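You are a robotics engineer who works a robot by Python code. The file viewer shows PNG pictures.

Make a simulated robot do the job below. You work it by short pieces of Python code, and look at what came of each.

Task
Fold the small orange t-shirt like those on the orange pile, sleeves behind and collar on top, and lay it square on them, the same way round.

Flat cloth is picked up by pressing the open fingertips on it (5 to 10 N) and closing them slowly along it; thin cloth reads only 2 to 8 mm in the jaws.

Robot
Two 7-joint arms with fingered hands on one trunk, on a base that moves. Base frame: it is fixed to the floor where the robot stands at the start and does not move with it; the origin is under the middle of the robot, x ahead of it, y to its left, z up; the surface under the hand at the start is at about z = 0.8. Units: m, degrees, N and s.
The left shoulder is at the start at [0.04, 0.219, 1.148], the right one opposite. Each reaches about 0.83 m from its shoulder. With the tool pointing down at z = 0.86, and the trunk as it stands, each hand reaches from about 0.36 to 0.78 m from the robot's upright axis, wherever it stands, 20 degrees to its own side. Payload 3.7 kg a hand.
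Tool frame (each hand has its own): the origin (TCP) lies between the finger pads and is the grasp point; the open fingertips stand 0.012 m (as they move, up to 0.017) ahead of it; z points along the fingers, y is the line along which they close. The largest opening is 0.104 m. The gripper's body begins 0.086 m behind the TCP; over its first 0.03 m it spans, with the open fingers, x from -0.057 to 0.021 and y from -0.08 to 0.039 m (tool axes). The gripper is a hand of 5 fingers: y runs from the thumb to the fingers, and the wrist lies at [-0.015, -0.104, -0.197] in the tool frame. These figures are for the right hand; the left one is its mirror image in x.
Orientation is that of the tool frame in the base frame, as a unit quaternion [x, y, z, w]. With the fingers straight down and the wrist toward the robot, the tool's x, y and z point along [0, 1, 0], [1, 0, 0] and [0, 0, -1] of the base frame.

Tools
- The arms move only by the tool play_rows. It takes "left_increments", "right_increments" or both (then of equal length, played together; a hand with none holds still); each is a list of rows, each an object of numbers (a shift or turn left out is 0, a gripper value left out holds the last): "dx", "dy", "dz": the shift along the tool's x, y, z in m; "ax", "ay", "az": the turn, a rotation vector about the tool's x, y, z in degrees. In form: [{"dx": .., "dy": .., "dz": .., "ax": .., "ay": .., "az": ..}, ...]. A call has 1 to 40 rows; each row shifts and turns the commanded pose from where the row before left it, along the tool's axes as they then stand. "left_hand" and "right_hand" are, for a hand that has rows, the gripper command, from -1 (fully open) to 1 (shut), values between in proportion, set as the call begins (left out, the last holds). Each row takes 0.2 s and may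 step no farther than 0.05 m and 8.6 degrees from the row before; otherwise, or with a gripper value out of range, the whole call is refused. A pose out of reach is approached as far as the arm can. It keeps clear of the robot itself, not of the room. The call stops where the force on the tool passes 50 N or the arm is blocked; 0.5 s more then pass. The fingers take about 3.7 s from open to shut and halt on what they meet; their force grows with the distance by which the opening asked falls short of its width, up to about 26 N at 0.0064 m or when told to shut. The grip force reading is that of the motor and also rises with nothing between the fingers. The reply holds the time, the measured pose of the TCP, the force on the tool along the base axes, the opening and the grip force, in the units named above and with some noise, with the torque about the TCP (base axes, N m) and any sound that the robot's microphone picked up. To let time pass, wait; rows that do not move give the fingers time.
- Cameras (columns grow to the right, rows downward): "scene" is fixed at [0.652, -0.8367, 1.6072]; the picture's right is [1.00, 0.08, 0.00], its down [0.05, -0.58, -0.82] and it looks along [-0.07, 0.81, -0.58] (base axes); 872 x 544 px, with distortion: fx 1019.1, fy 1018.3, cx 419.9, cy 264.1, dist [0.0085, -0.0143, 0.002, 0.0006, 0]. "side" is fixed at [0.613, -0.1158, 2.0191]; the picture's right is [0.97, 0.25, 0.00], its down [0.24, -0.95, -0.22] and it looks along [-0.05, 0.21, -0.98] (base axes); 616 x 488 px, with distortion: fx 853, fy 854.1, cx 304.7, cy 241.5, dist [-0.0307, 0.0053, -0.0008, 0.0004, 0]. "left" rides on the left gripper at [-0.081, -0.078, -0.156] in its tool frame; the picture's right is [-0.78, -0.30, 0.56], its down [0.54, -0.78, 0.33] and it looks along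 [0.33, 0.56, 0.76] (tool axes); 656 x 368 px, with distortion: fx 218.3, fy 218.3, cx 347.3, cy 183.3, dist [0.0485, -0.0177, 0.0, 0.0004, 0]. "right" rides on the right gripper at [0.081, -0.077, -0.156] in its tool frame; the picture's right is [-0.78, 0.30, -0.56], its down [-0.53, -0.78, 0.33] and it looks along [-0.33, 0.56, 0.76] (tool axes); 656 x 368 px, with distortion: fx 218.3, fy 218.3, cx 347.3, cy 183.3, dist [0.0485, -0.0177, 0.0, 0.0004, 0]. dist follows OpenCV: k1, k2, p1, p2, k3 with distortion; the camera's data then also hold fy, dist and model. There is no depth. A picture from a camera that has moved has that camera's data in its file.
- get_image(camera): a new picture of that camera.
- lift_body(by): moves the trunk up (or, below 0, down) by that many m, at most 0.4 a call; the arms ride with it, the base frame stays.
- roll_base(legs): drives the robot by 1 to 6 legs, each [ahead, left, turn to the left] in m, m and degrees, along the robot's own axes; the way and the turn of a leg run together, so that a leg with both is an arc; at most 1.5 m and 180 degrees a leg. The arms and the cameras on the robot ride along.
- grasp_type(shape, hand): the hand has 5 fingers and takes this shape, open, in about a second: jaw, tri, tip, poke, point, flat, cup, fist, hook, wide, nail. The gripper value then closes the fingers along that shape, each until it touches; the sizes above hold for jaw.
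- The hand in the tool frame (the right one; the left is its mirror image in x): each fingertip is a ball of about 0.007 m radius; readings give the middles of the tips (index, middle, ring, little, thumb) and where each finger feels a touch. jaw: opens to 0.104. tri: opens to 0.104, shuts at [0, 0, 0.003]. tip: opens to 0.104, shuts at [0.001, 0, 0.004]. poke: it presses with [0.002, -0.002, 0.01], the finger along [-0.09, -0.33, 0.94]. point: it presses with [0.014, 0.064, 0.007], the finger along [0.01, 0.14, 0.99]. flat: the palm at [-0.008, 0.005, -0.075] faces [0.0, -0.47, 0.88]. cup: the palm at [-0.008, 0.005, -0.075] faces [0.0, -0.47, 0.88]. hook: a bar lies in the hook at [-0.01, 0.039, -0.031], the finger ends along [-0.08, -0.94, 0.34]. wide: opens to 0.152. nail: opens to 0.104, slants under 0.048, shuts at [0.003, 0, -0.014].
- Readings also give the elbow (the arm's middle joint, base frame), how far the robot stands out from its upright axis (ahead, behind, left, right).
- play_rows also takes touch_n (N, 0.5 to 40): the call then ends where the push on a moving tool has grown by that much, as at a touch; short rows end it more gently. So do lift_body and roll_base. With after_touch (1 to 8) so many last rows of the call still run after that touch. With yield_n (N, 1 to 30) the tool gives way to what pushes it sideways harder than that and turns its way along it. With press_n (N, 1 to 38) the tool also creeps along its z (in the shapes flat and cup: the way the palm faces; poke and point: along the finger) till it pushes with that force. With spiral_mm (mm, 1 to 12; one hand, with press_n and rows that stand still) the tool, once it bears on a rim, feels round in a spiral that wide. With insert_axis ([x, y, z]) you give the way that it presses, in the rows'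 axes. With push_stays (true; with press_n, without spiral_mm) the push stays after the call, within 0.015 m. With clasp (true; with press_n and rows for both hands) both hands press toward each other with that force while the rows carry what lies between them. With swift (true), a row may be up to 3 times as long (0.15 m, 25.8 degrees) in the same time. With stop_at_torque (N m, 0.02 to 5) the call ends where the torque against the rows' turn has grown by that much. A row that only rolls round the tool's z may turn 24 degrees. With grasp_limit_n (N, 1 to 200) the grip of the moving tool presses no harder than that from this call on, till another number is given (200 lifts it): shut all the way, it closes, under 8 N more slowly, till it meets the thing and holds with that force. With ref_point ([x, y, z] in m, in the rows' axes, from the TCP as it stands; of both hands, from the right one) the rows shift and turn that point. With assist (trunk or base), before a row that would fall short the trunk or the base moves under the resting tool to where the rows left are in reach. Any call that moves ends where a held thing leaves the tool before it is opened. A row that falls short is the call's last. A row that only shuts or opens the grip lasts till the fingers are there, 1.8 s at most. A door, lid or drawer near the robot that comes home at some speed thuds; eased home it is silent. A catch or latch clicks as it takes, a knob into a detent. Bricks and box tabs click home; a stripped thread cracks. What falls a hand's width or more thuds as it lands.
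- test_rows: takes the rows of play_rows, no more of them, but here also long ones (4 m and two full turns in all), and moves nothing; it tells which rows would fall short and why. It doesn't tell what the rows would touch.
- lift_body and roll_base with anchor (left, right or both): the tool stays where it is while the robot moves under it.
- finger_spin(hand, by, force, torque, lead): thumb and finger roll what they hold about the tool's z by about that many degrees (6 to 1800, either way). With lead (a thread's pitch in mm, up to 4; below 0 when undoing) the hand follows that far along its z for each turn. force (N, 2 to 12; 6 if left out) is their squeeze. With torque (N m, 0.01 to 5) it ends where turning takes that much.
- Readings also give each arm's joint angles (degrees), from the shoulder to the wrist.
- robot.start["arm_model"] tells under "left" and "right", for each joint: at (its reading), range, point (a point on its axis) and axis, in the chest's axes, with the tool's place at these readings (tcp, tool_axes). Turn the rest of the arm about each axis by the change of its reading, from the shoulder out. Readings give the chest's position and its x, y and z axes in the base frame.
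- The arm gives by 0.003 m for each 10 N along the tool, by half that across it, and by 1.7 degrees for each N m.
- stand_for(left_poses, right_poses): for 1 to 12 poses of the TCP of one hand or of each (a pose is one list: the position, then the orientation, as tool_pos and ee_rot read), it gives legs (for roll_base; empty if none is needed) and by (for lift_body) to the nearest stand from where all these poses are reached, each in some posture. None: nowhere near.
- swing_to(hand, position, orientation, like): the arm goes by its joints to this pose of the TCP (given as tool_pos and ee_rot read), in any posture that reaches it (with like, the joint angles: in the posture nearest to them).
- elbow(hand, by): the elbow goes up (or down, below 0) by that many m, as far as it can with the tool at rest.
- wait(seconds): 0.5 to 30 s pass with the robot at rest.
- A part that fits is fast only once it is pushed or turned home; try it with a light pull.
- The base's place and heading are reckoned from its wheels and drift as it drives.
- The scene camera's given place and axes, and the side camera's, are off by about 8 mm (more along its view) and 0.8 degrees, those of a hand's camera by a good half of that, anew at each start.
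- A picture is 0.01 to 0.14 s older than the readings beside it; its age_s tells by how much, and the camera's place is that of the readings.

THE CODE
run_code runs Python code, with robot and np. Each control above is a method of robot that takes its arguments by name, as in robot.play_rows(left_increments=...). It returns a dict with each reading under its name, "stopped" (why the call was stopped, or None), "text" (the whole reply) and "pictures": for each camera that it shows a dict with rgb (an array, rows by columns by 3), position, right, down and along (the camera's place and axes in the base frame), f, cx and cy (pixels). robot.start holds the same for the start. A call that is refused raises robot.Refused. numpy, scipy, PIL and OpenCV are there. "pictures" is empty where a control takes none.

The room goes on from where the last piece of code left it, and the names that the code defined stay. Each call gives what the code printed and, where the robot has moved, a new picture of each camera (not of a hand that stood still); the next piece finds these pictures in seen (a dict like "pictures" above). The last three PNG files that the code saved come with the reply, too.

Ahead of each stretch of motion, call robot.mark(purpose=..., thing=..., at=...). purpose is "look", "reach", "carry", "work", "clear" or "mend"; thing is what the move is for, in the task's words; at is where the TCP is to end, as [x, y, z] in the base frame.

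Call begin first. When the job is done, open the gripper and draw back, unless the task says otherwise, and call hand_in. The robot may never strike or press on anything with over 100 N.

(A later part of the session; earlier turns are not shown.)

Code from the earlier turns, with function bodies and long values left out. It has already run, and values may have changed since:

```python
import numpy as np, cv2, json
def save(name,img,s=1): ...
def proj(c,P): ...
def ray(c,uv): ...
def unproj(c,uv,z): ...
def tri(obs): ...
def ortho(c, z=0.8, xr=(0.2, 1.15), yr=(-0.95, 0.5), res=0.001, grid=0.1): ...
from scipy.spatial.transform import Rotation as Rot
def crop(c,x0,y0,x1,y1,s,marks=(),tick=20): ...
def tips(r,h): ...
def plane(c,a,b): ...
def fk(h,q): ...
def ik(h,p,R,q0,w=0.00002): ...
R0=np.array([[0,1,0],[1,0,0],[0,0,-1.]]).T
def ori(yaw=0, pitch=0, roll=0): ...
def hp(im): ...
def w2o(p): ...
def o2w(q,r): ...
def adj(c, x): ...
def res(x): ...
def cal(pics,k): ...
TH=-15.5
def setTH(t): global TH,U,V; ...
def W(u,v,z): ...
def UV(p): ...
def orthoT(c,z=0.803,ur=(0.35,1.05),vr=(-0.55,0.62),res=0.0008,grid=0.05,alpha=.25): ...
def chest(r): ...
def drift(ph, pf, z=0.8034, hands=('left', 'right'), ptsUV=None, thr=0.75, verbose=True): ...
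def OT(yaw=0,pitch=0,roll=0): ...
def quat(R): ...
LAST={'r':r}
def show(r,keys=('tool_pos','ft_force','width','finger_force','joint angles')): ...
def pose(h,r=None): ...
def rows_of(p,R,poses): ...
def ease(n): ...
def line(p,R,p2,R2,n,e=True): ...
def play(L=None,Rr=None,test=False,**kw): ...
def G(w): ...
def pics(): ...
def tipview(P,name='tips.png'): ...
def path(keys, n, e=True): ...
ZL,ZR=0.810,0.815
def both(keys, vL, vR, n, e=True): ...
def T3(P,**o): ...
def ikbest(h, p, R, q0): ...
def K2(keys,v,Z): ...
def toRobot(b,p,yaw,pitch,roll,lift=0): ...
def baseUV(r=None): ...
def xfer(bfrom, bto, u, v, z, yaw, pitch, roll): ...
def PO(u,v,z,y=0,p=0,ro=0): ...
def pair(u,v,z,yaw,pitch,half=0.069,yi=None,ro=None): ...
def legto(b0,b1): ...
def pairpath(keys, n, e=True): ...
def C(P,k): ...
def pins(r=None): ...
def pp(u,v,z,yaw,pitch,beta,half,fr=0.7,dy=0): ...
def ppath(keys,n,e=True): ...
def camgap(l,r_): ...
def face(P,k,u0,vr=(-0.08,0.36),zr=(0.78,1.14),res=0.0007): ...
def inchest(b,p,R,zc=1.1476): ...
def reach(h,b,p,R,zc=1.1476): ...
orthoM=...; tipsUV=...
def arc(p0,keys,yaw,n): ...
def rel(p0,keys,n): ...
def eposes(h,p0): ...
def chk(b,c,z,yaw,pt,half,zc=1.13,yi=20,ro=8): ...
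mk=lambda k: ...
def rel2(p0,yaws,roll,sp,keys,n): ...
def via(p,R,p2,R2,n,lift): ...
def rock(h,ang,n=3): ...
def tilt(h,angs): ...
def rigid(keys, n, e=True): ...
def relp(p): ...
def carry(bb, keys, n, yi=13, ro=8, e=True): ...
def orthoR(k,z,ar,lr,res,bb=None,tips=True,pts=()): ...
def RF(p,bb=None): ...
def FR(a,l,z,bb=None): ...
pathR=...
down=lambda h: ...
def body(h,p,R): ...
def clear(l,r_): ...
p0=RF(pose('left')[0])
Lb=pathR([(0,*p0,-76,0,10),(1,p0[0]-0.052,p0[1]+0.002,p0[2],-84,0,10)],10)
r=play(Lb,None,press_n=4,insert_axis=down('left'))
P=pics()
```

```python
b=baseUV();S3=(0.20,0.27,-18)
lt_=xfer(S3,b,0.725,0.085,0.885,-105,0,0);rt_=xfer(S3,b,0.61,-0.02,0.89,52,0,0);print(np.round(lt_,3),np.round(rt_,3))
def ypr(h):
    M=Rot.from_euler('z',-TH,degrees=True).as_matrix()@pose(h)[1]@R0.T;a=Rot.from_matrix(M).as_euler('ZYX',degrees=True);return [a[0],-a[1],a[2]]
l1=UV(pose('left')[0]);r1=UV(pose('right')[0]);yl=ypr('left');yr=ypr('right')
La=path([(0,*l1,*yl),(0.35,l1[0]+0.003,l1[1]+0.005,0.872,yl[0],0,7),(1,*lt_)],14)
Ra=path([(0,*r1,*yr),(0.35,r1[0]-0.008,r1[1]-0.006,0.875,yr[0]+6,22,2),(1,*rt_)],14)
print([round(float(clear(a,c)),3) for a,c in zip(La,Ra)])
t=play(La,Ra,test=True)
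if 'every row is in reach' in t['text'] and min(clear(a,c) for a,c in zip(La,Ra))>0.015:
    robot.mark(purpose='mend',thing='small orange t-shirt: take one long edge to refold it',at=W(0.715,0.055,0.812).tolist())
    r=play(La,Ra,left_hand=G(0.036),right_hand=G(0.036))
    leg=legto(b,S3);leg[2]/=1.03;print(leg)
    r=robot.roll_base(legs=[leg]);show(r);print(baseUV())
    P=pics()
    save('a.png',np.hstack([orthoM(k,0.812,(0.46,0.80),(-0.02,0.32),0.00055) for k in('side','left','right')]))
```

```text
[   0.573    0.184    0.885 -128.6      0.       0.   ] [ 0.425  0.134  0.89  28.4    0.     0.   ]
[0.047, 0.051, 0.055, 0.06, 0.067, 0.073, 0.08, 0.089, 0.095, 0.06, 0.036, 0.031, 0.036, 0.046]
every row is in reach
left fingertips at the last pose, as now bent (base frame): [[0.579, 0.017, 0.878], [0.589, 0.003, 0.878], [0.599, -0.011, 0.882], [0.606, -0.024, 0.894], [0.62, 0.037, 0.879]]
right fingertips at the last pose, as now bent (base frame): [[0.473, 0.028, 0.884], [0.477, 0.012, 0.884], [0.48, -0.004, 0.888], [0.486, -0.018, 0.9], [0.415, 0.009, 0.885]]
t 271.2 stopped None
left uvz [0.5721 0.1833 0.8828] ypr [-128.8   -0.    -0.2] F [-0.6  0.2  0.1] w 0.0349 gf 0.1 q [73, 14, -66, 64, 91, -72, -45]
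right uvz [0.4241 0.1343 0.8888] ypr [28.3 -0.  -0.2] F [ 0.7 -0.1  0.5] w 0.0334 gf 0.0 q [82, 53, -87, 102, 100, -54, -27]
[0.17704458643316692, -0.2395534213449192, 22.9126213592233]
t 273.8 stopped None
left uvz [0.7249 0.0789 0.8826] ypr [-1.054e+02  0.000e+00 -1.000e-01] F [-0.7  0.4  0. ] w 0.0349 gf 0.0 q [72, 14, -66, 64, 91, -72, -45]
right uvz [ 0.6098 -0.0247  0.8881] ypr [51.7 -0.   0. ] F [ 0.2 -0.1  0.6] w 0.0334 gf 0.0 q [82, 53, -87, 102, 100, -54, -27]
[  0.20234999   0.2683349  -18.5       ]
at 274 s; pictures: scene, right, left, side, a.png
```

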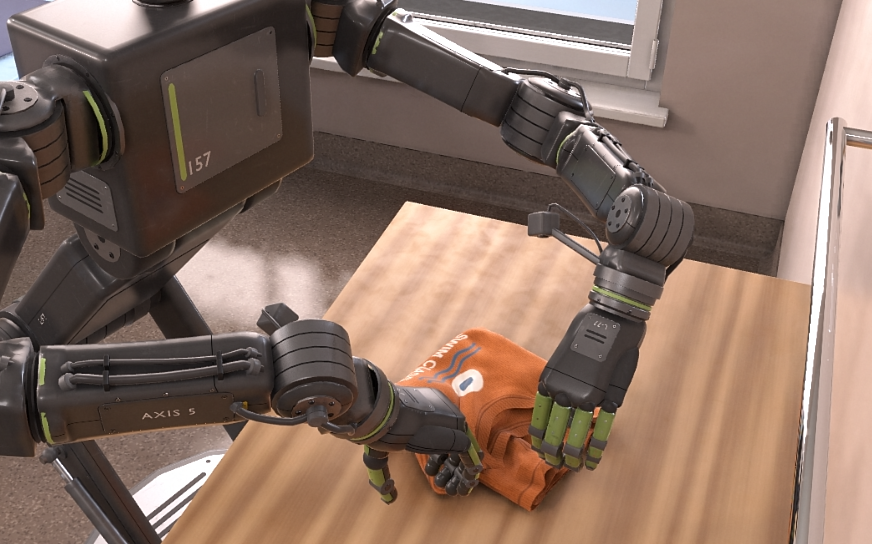

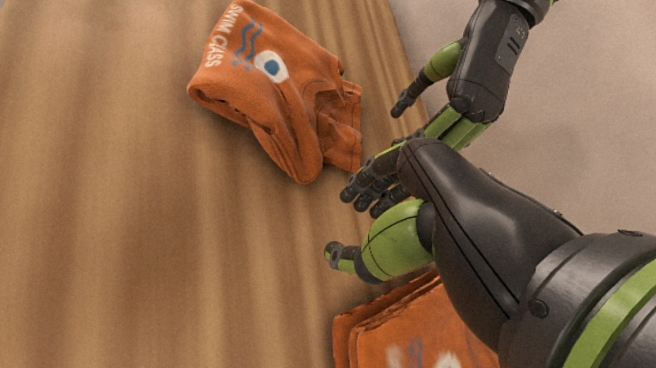

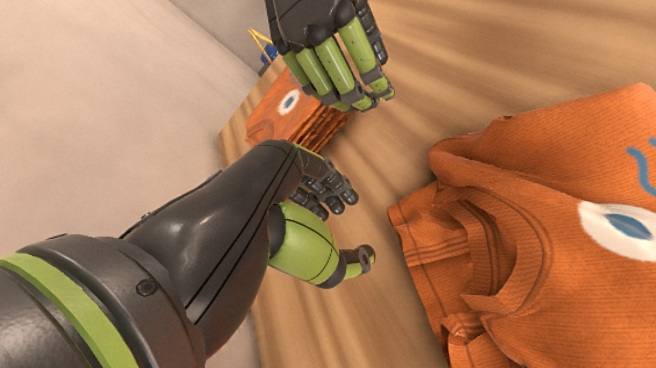

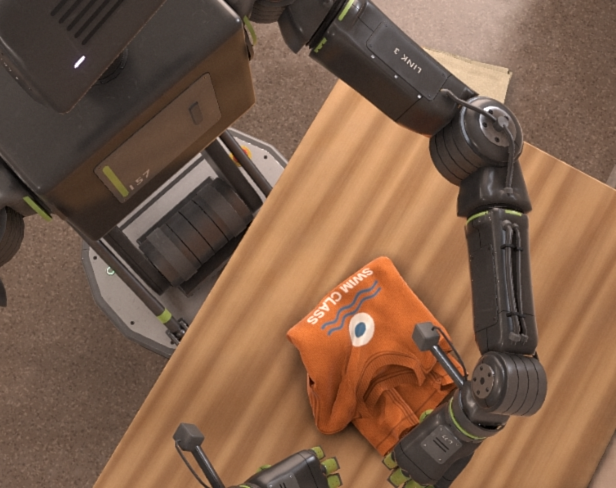

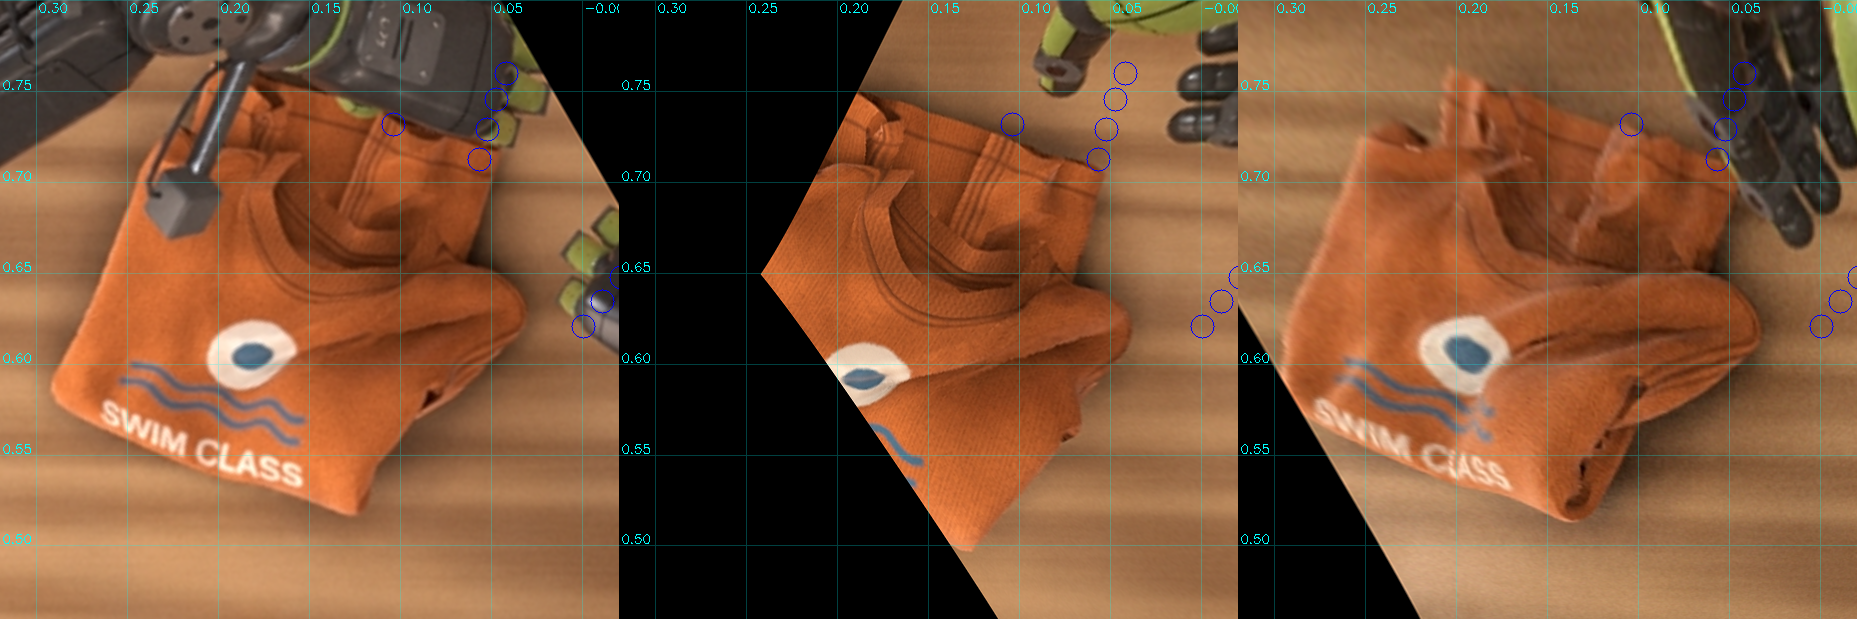

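```python
La=line(*pose('left'),W(0.698,0.0735,ZL+0.011),OT(-104.5),7)
Ra=line(*pose('right'),W(0.59,-0.03,0.885),OT(45),7)
print([round(float(clear(a,c)),3) for a,c in zip(La,Ra)])
if min(clear(a,c) for a,c in zip(La,Ra))>0.02:
    r=play(La,Ra)
    P=pics()
    save('a.png',np.hstack([orthoM(k,0.808,(0.58,0.78),(0.0,0.2),0.0003,hands=('left',)) for k in('left','right')]))
```

```text
[0.047, 0.049, 0.053, 0.058, 0.061, 0.062, 0.064]
t 275.8 stopped None
left uvz [0.6982 0.0736 0.8208] ypr [-1.044e+02 -1.000e-01 -3.000e-01] F [-0.4 -0.2  0.2] w 0.0349 gf 0.0 q [66, 15, -68, 68, 86, -66, -42]
right uvz [ 0.5908 -0.0304  0.885 ] ypr [44.8  0.1  0.2] F [0.5 0.1 0.6] w 0.0334 gf 0.0 q [82, 57, -88, 108, 94, -51, -16]
at 276 s; pictures: scene, right, left, side, a.png
```

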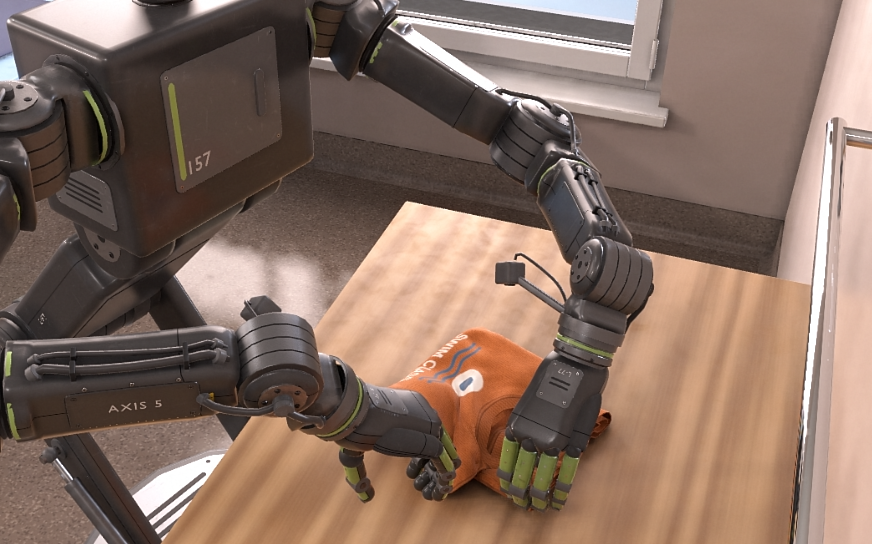

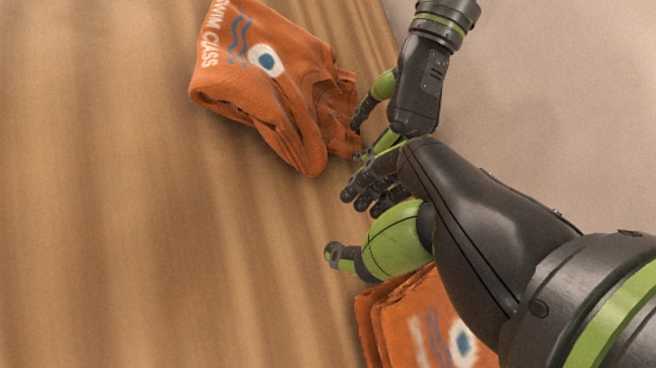

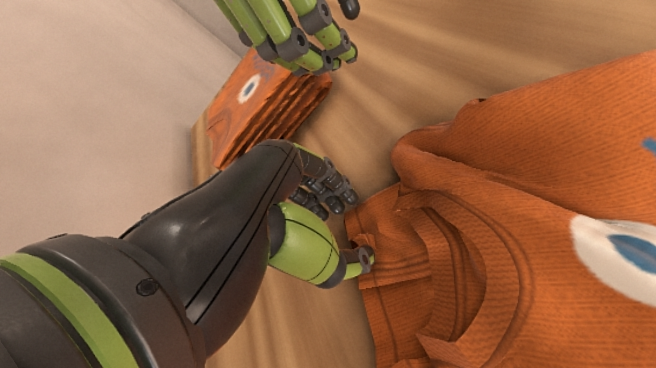

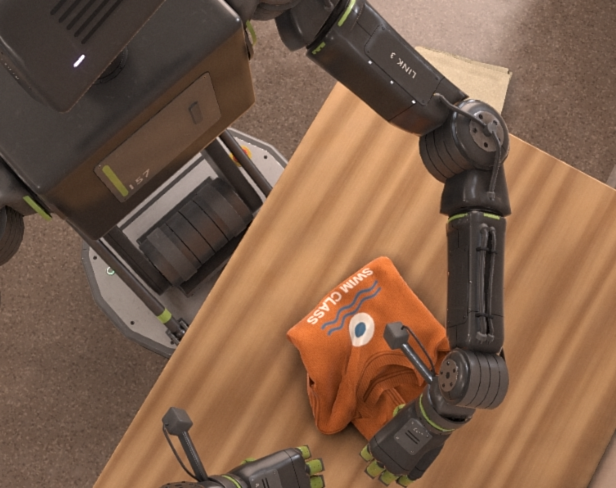

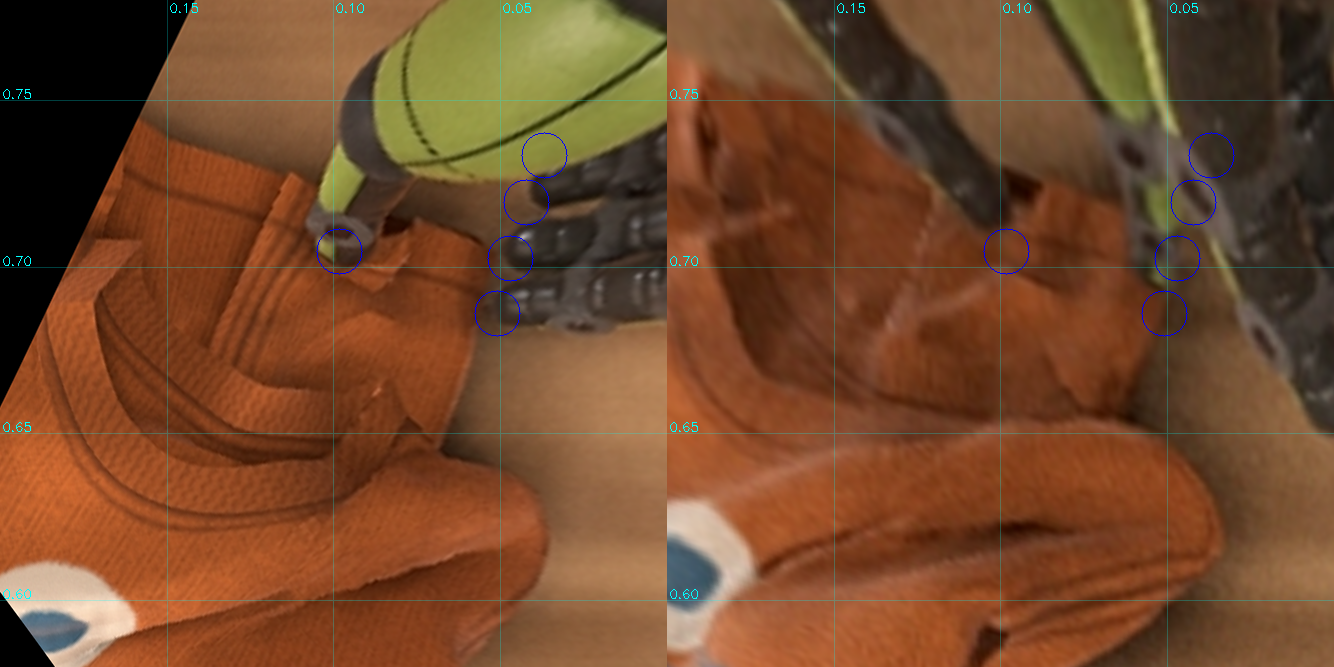

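```python
P=pics()
import inspect
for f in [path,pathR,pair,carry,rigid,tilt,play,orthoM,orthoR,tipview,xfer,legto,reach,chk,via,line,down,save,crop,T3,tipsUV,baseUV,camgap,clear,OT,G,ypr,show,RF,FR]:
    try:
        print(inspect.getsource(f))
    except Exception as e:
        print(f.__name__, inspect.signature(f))
```

```text
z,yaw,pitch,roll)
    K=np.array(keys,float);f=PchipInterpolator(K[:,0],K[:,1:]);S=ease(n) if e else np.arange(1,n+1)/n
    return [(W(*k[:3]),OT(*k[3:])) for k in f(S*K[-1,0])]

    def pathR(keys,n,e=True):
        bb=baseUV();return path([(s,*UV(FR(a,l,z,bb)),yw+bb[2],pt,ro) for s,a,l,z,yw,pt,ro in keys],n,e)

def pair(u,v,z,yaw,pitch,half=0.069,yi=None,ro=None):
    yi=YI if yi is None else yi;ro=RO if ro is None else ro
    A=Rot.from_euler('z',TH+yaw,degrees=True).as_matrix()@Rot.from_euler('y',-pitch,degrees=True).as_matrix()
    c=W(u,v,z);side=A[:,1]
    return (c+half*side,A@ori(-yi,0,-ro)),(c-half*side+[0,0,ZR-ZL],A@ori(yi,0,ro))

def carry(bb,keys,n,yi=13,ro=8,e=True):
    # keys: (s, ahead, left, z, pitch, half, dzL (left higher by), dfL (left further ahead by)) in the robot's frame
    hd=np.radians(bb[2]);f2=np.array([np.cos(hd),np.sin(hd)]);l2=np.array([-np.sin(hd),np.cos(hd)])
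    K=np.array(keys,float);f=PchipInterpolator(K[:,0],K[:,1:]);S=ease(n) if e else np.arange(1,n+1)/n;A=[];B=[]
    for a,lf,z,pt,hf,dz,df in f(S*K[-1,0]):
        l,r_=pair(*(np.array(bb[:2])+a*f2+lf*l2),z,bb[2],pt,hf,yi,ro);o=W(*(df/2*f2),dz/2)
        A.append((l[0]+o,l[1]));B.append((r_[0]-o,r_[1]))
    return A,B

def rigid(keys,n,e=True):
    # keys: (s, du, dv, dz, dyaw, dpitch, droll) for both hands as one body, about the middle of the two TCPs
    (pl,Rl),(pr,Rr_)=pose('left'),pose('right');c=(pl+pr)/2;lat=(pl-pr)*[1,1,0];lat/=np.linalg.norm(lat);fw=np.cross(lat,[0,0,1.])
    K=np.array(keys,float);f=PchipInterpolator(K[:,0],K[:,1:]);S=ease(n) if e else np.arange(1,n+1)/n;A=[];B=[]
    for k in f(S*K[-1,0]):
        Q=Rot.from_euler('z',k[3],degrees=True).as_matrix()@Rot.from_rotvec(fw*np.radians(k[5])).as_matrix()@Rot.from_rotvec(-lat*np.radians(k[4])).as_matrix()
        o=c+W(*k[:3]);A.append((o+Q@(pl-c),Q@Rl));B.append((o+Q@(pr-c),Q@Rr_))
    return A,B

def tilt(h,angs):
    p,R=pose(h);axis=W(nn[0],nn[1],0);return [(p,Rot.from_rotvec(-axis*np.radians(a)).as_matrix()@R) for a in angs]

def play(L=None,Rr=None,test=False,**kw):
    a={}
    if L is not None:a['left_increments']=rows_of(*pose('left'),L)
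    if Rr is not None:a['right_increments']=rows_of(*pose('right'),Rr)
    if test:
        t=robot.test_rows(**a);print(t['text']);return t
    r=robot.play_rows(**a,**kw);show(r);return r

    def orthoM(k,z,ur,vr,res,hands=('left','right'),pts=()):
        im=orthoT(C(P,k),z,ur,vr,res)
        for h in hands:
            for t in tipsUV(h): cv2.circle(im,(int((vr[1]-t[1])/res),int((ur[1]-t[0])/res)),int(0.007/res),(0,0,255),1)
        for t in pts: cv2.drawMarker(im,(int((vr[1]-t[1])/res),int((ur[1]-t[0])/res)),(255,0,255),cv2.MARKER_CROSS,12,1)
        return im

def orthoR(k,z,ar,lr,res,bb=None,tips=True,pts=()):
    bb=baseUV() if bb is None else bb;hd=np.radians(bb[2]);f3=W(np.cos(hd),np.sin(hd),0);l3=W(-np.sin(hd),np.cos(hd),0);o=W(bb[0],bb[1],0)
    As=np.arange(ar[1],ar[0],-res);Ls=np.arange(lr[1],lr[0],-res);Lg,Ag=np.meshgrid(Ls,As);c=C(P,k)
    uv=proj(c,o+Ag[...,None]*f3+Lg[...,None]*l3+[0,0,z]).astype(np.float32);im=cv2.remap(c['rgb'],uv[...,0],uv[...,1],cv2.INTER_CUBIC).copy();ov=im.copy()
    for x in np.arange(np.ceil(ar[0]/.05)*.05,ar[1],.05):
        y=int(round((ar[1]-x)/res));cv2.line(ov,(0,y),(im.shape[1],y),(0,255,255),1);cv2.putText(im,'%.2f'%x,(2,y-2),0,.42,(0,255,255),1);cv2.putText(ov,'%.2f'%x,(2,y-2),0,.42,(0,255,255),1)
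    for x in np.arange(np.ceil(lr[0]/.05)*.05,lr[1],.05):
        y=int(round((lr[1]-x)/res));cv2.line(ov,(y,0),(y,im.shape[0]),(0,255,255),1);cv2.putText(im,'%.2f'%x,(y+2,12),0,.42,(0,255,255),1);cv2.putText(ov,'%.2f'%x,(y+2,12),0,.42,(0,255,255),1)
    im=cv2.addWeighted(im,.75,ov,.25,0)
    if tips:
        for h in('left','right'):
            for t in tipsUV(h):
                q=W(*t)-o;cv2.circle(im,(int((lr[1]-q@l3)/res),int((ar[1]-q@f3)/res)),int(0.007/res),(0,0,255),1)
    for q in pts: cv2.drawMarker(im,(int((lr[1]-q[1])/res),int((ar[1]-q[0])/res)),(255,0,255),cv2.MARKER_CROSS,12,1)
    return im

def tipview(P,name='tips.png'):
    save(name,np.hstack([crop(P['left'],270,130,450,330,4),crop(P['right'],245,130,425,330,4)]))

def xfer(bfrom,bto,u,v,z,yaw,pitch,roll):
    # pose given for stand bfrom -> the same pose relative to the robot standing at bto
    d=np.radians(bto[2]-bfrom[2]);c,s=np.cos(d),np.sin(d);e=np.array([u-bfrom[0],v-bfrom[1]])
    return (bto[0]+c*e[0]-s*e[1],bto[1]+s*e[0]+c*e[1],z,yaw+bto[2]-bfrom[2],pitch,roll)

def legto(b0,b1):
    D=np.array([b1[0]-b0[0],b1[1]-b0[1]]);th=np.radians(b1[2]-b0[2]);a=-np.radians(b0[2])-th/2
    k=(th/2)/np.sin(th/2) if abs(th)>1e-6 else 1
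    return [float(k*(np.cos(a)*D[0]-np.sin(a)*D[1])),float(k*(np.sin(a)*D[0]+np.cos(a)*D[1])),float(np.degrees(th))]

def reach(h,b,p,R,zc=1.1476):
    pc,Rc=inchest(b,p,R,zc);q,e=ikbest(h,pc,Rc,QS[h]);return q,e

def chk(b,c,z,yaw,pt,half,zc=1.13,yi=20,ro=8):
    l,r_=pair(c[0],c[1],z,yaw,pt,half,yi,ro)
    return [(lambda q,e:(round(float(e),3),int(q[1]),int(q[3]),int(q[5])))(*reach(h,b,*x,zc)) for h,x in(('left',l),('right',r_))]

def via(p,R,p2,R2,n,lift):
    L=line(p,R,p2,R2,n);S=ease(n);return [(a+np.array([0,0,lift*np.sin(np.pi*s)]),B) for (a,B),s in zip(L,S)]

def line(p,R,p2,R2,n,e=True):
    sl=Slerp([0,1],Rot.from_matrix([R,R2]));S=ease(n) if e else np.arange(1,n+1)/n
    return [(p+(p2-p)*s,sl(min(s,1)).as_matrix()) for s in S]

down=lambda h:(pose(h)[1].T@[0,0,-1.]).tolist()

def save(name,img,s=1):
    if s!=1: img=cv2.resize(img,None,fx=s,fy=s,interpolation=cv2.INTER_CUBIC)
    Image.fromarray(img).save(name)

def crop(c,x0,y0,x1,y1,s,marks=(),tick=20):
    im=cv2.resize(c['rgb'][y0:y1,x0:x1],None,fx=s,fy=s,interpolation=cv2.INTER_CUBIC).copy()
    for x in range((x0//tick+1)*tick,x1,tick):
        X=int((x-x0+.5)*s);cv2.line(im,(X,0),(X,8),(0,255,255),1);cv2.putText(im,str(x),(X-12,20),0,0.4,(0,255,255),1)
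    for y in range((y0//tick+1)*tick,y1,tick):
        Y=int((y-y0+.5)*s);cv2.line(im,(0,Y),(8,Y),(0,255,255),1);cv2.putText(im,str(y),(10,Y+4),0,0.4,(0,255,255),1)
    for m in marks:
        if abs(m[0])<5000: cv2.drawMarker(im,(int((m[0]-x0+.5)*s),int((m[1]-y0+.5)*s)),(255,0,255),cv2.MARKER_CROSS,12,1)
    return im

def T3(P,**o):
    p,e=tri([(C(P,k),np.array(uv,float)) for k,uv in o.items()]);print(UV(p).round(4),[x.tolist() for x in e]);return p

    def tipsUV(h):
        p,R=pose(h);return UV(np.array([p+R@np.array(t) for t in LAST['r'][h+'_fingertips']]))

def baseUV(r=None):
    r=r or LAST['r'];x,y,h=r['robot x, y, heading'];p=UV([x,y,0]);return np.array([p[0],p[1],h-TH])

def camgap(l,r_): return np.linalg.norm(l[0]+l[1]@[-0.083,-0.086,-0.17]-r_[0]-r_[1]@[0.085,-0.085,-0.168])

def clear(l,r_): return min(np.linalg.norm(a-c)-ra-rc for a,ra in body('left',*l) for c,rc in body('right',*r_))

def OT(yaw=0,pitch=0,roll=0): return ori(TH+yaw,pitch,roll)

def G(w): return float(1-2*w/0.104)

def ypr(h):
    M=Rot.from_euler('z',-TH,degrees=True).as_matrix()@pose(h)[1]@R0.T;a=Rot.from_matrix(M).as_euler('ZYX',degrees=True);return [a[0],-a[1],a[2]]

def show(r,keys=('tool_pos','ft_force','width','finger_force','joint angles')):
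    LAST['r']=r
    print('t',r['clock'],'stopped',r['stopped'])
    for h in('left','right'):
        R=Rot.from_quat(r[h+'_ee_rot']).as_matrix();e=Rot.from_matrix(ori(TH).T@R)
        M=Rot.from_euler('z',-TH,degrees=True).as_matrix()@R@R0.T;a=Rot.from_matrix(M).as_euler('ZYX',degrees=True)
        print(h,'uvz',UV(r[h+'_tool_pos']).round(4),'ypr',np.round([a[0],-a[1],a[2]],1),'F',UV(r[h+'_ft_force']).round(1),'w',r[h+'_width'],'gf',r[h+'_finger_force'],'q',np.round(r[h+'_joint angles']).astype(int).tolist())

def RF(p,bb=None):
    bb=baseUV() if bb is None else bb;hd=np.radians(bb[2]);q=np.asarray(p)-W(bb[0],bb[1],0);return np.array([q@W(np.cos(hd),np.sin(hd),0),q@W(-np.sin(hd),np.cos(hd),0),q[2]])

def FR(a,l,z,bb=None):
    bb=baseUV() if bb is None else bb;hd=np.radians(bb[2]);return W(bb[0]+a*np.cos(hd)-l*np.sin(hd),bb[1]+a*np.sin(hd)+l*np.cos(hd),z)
at 276 s; pictures: none, as the robot has not moved
```

```python
P=pics()
save('a.png',orthoM('side',0.805,(0.40,0.95),(-0.10,0.50),0.0007))
save('b.png',P['scene']['rgb'])
save('c.png',np.vstack([P['left']['rgb'],P['right']['rgb']]),1.5)
show(LAST['r']);print(baseUV())
```

```text
t 275.8 stopped None
left uvz [0.6982 0.0736 0.8208] ypr [-1.044e+02 -1.000e-01 -3.000e-01] F [-0.4 -0.2  0.2] w 0.0349 gf 0.0 q [66, 15, -68, 68, 86, -66, -42]
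right uvz [ 0.5908 -0.0304  0.885 ] ypr [44.8  0.1  0.2] F [0.5 0.1 0.6] w 0.0334 gf 0.0 q [82, 57, -88, 108, 94, -51, -16]
[  0.20234999   0.2683349  -18.5       ]
at 276 s; pictures: a.png, b.png, c.png
```

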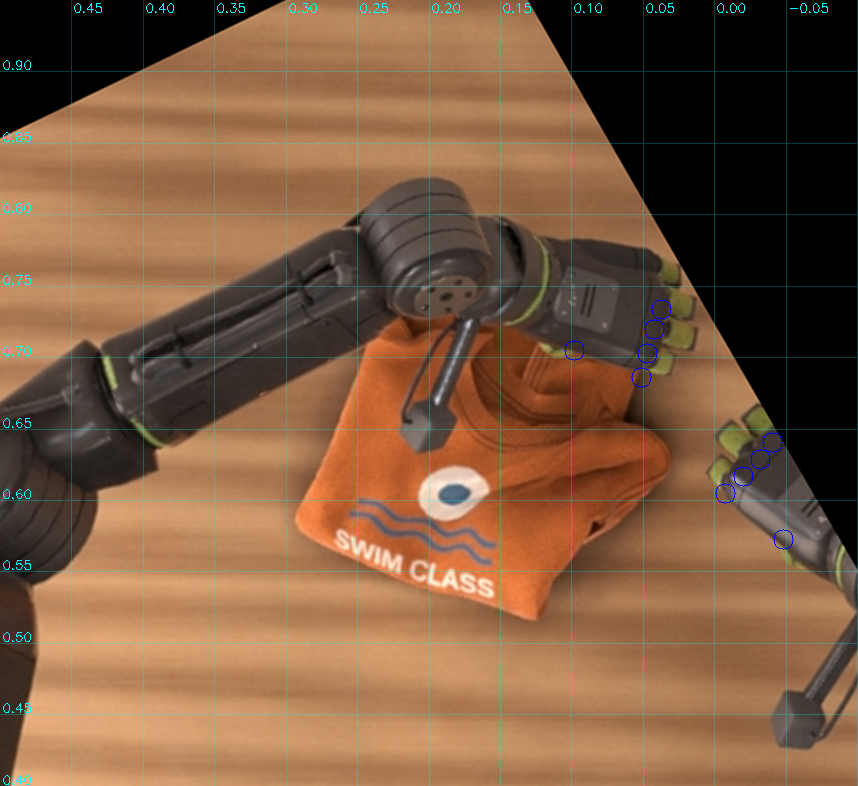

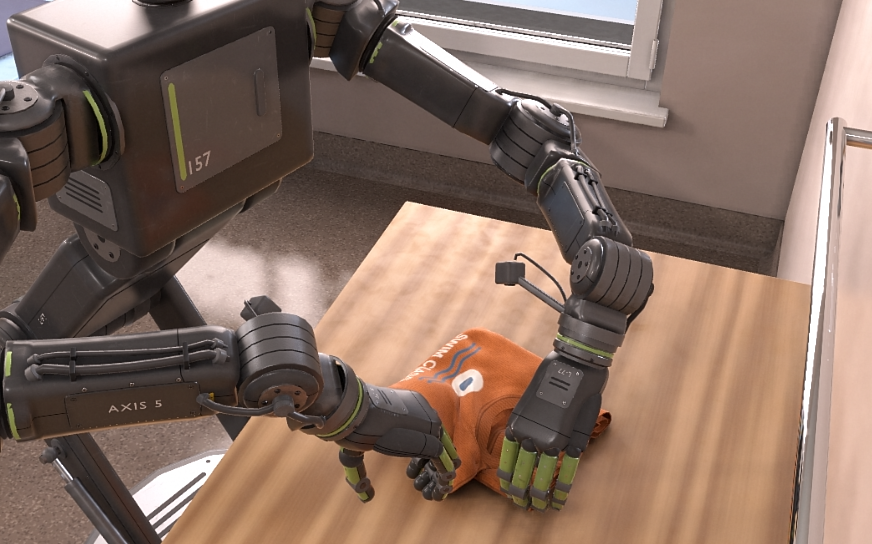

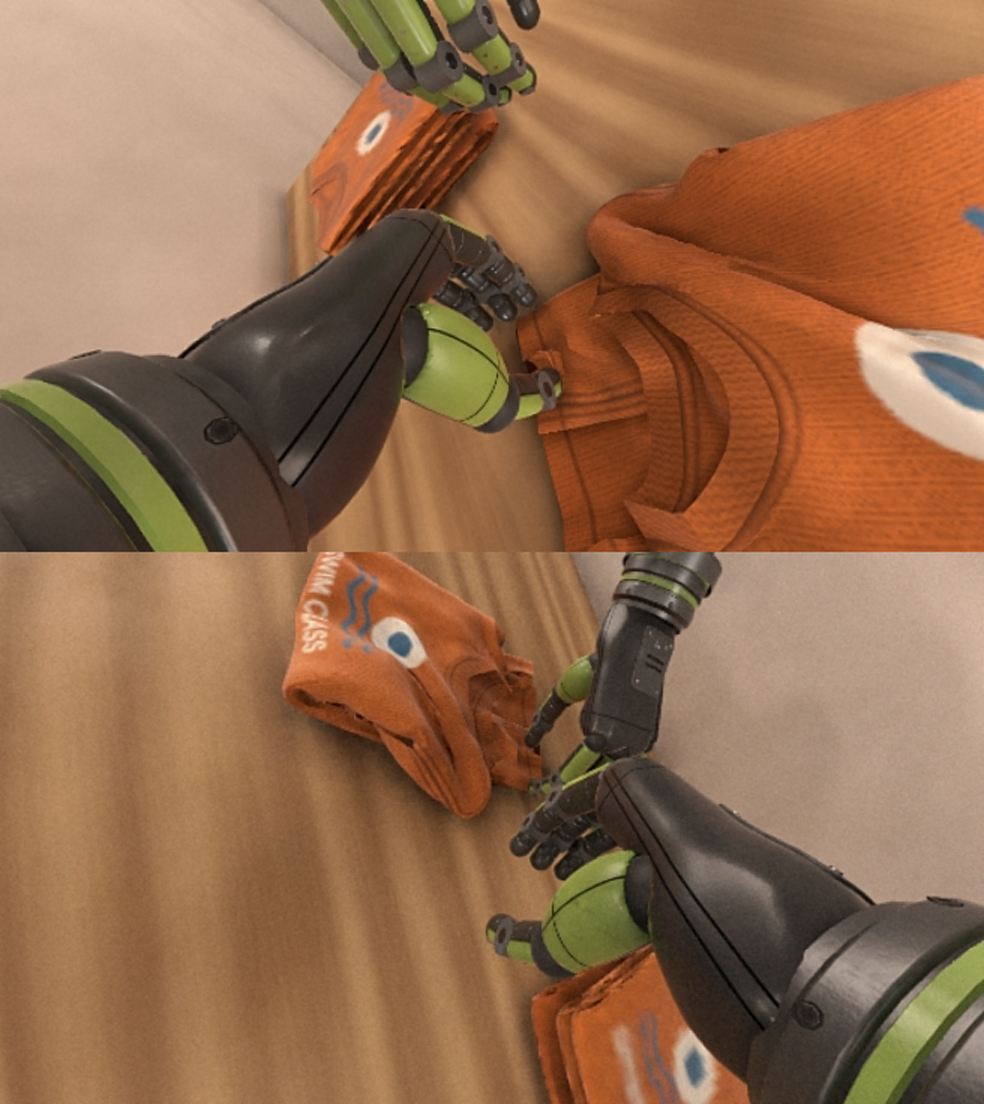

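```python
robot.mark(purpose='mend',thing='small orange t-shirt: hem corner of the side fold',at=W(0.695,0.074,0.812).round(3).tolist())
p,R=pose('left')
r=play(L=line(p,R,W(0.695,0.0745,0.818),R,2))
r=robot.play_rows(left_increments=[{}]*5,press_n=7);show(r)
r=robot.play_rows(left_increments=[{}]*8,press_n=7,left_hand=1);show(r)
P=pics()
save('a.png',orthoM('side',0.805,(0.40,0.95),(-0.10,0.50),0.0007))
save('c.png',np.vstack([P['left']['rgb'],P['right']['rgb']]),1.5)
```

```text
t 276.5 stopped None
left uvz [0.6949 0.0746 0.8178] ypr [-1.044e+02 -1.000e-01 -1.000e-01] F [-0.1 -0.3  0.2] w 0.0349 gf 0.2 q [65, 15, -68, 69, 86, -66, -42]
right uvz [ 0.5895 -0.0299  0.885 ] ypr [45.   0.1  0.1] F [0.6 0.1 0.6] w 0.0334 gf 0.0 q [82, 58, -88, 108, 94, -51, -16]
t 278.0 stopped None
left uvz [0.6951 0.0745 0.8115] ypr [-104.4   -0.2   -0.2] F [-0.2  1.1  6.5] w 0.0377 gf 0.1 q [65, 15, -68, 68, 86, -66, -43]
right uvz [ 0.5894 -0.0299  0.8849] ypr [45.   0.1  0.1] F [ 0.5 -0.1  0.6] w 0.0334 gf 0.1 q [82, 57, -88, 108, 94, -51, -16]
t 281.4 stopped None
left uvz [0.6948 0.0743 0.8119] ypr [-1.044e+02 -1.000e-01 -1.000e-01] F [-1.1  1.6  6.6] w 0.0 gf 25.8 q [64, 15, -68, 68, 86, -66, -43]
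right uvz [ 0.5893 -0.0298  0.8851] ypr [45.   0.1  0.1] F [0.4 0.  0.7] w 0.0334 gf 0.1 q [82, 57, -88, 108, 94, -51, -16]
at 281 s; pictures: scene, left, side, a.png, c.png
```

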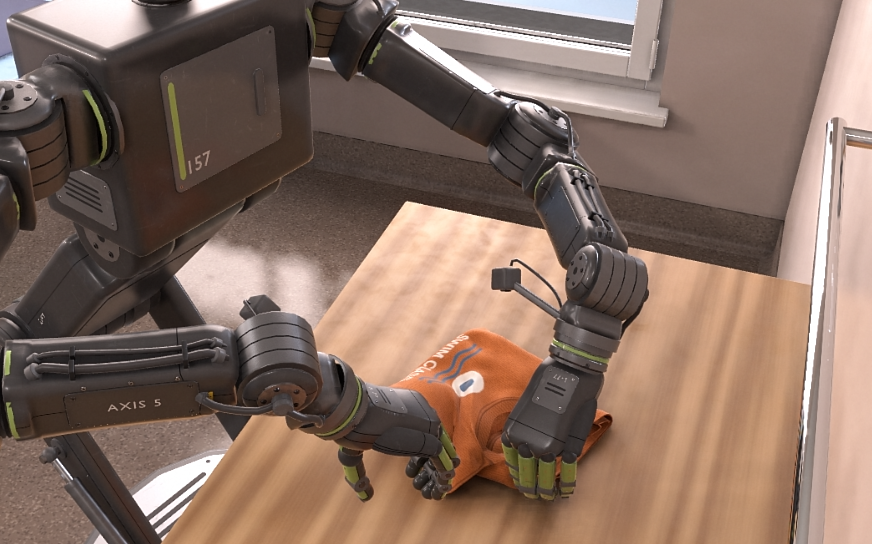

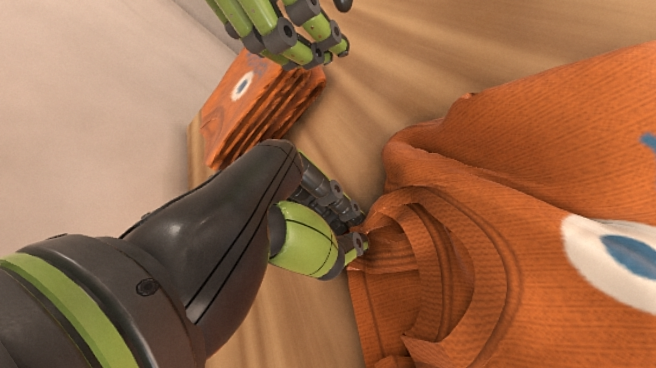

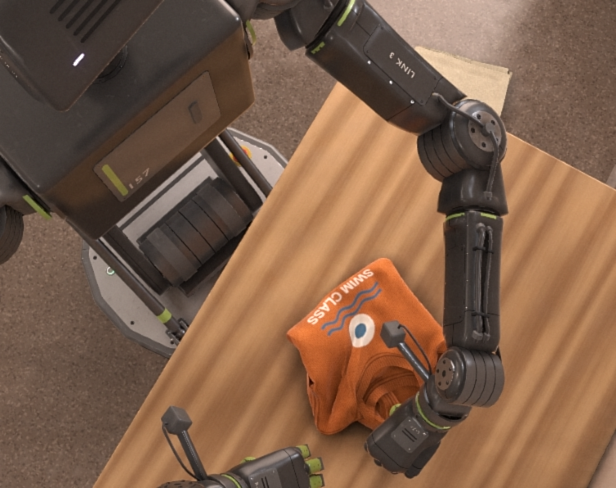

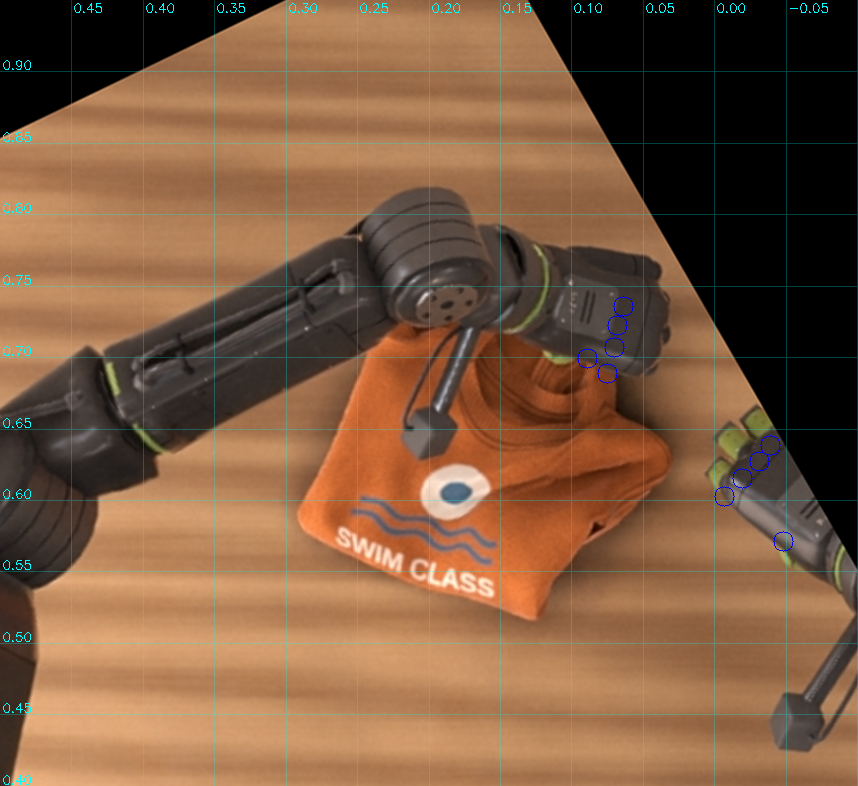

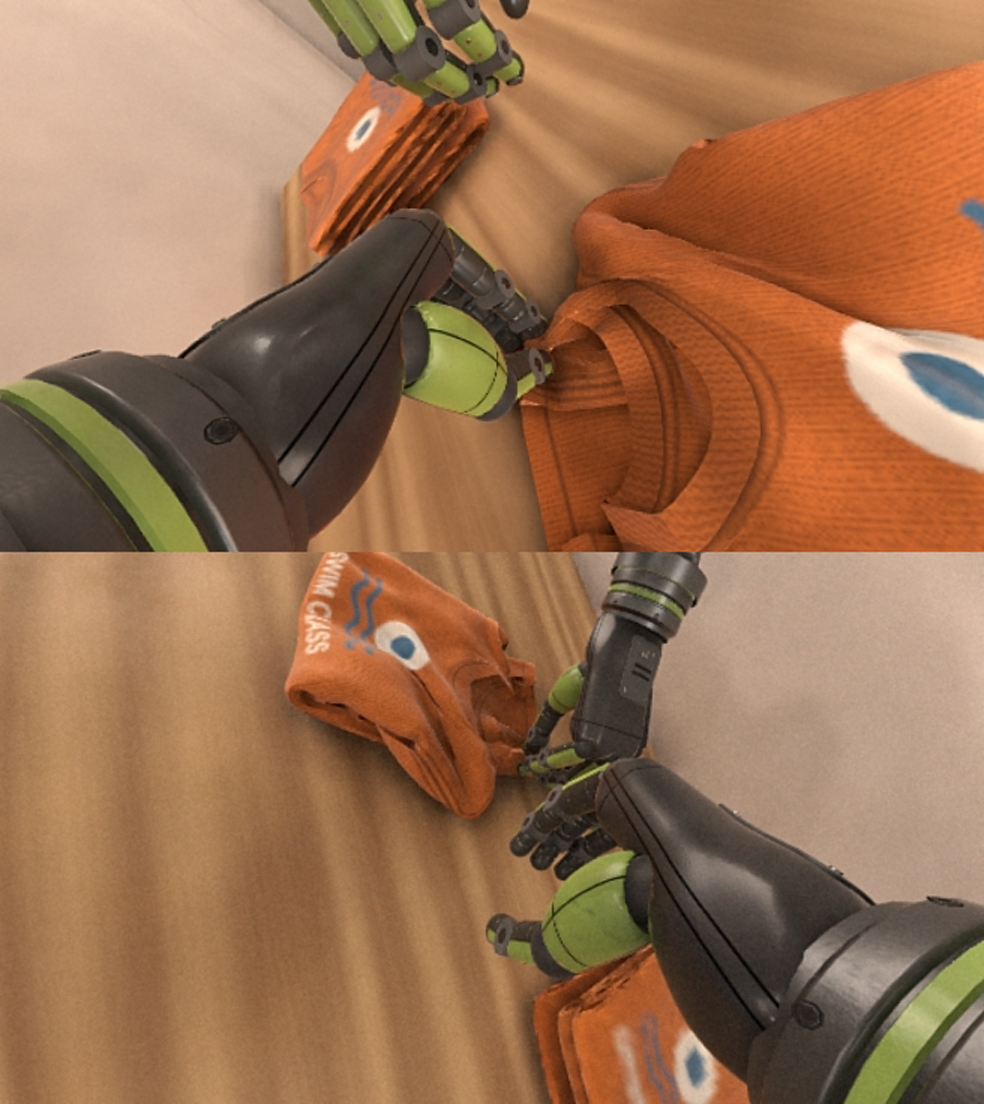

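```python
robot.mark(purpose='mend',thing='small orange t-shirt: draw the hem corner out',at=W(0.765,0.17,0.84).round(3).tolist())
u,v,z=UV(pose('left')[0])
L=path([(0,u,v,z,-104.4,0,0),(1,0.72,0.085,0.826,-100,0,0),(2.5,0.765,0.17,0.84,-85,0,0)],8)
t=play(L=L,test=True)
if 'every row is in reach' in t['text']:
    r=play(L=L)
P=pics()
save('a.png',orthoM('side',0.805,(0.40,0.95),(-0.10,0.50),0.0007))
save('c.png',np.vstack([P['left']['rgb'],P['right']['rgb']]),1.5)
```

```text
every row is in reach
left fingertips at the last pose, as now bent (base frame): [[0.777, -0.04, 0.832], [0.796, -0.044, 0.832], [0.811, -0.046, 0.836], [0.824, -0.049, 0.848], [0.786, -0.026, 0.833]]
t 283.4 stopped None
left uvz [0.7653 0.1706 0.836 ] ypr [-85.1   0.3   0.1] F [-0.4  0.1 -0.1] w 0.0 gf 26.6 q [64, 30, -63, 77, 82, -64, -30]
right uvz [ 0.5899 -0.0295  0.885 ] ypr [45.   0.1  0.1] F [0.5 0.1 0.6] w 0.0334 gf 0.1 q [82, 57, -88, 108, 94, -51, -16]
at 283 s; pictures: scene, left, side, a.png, c.png
```

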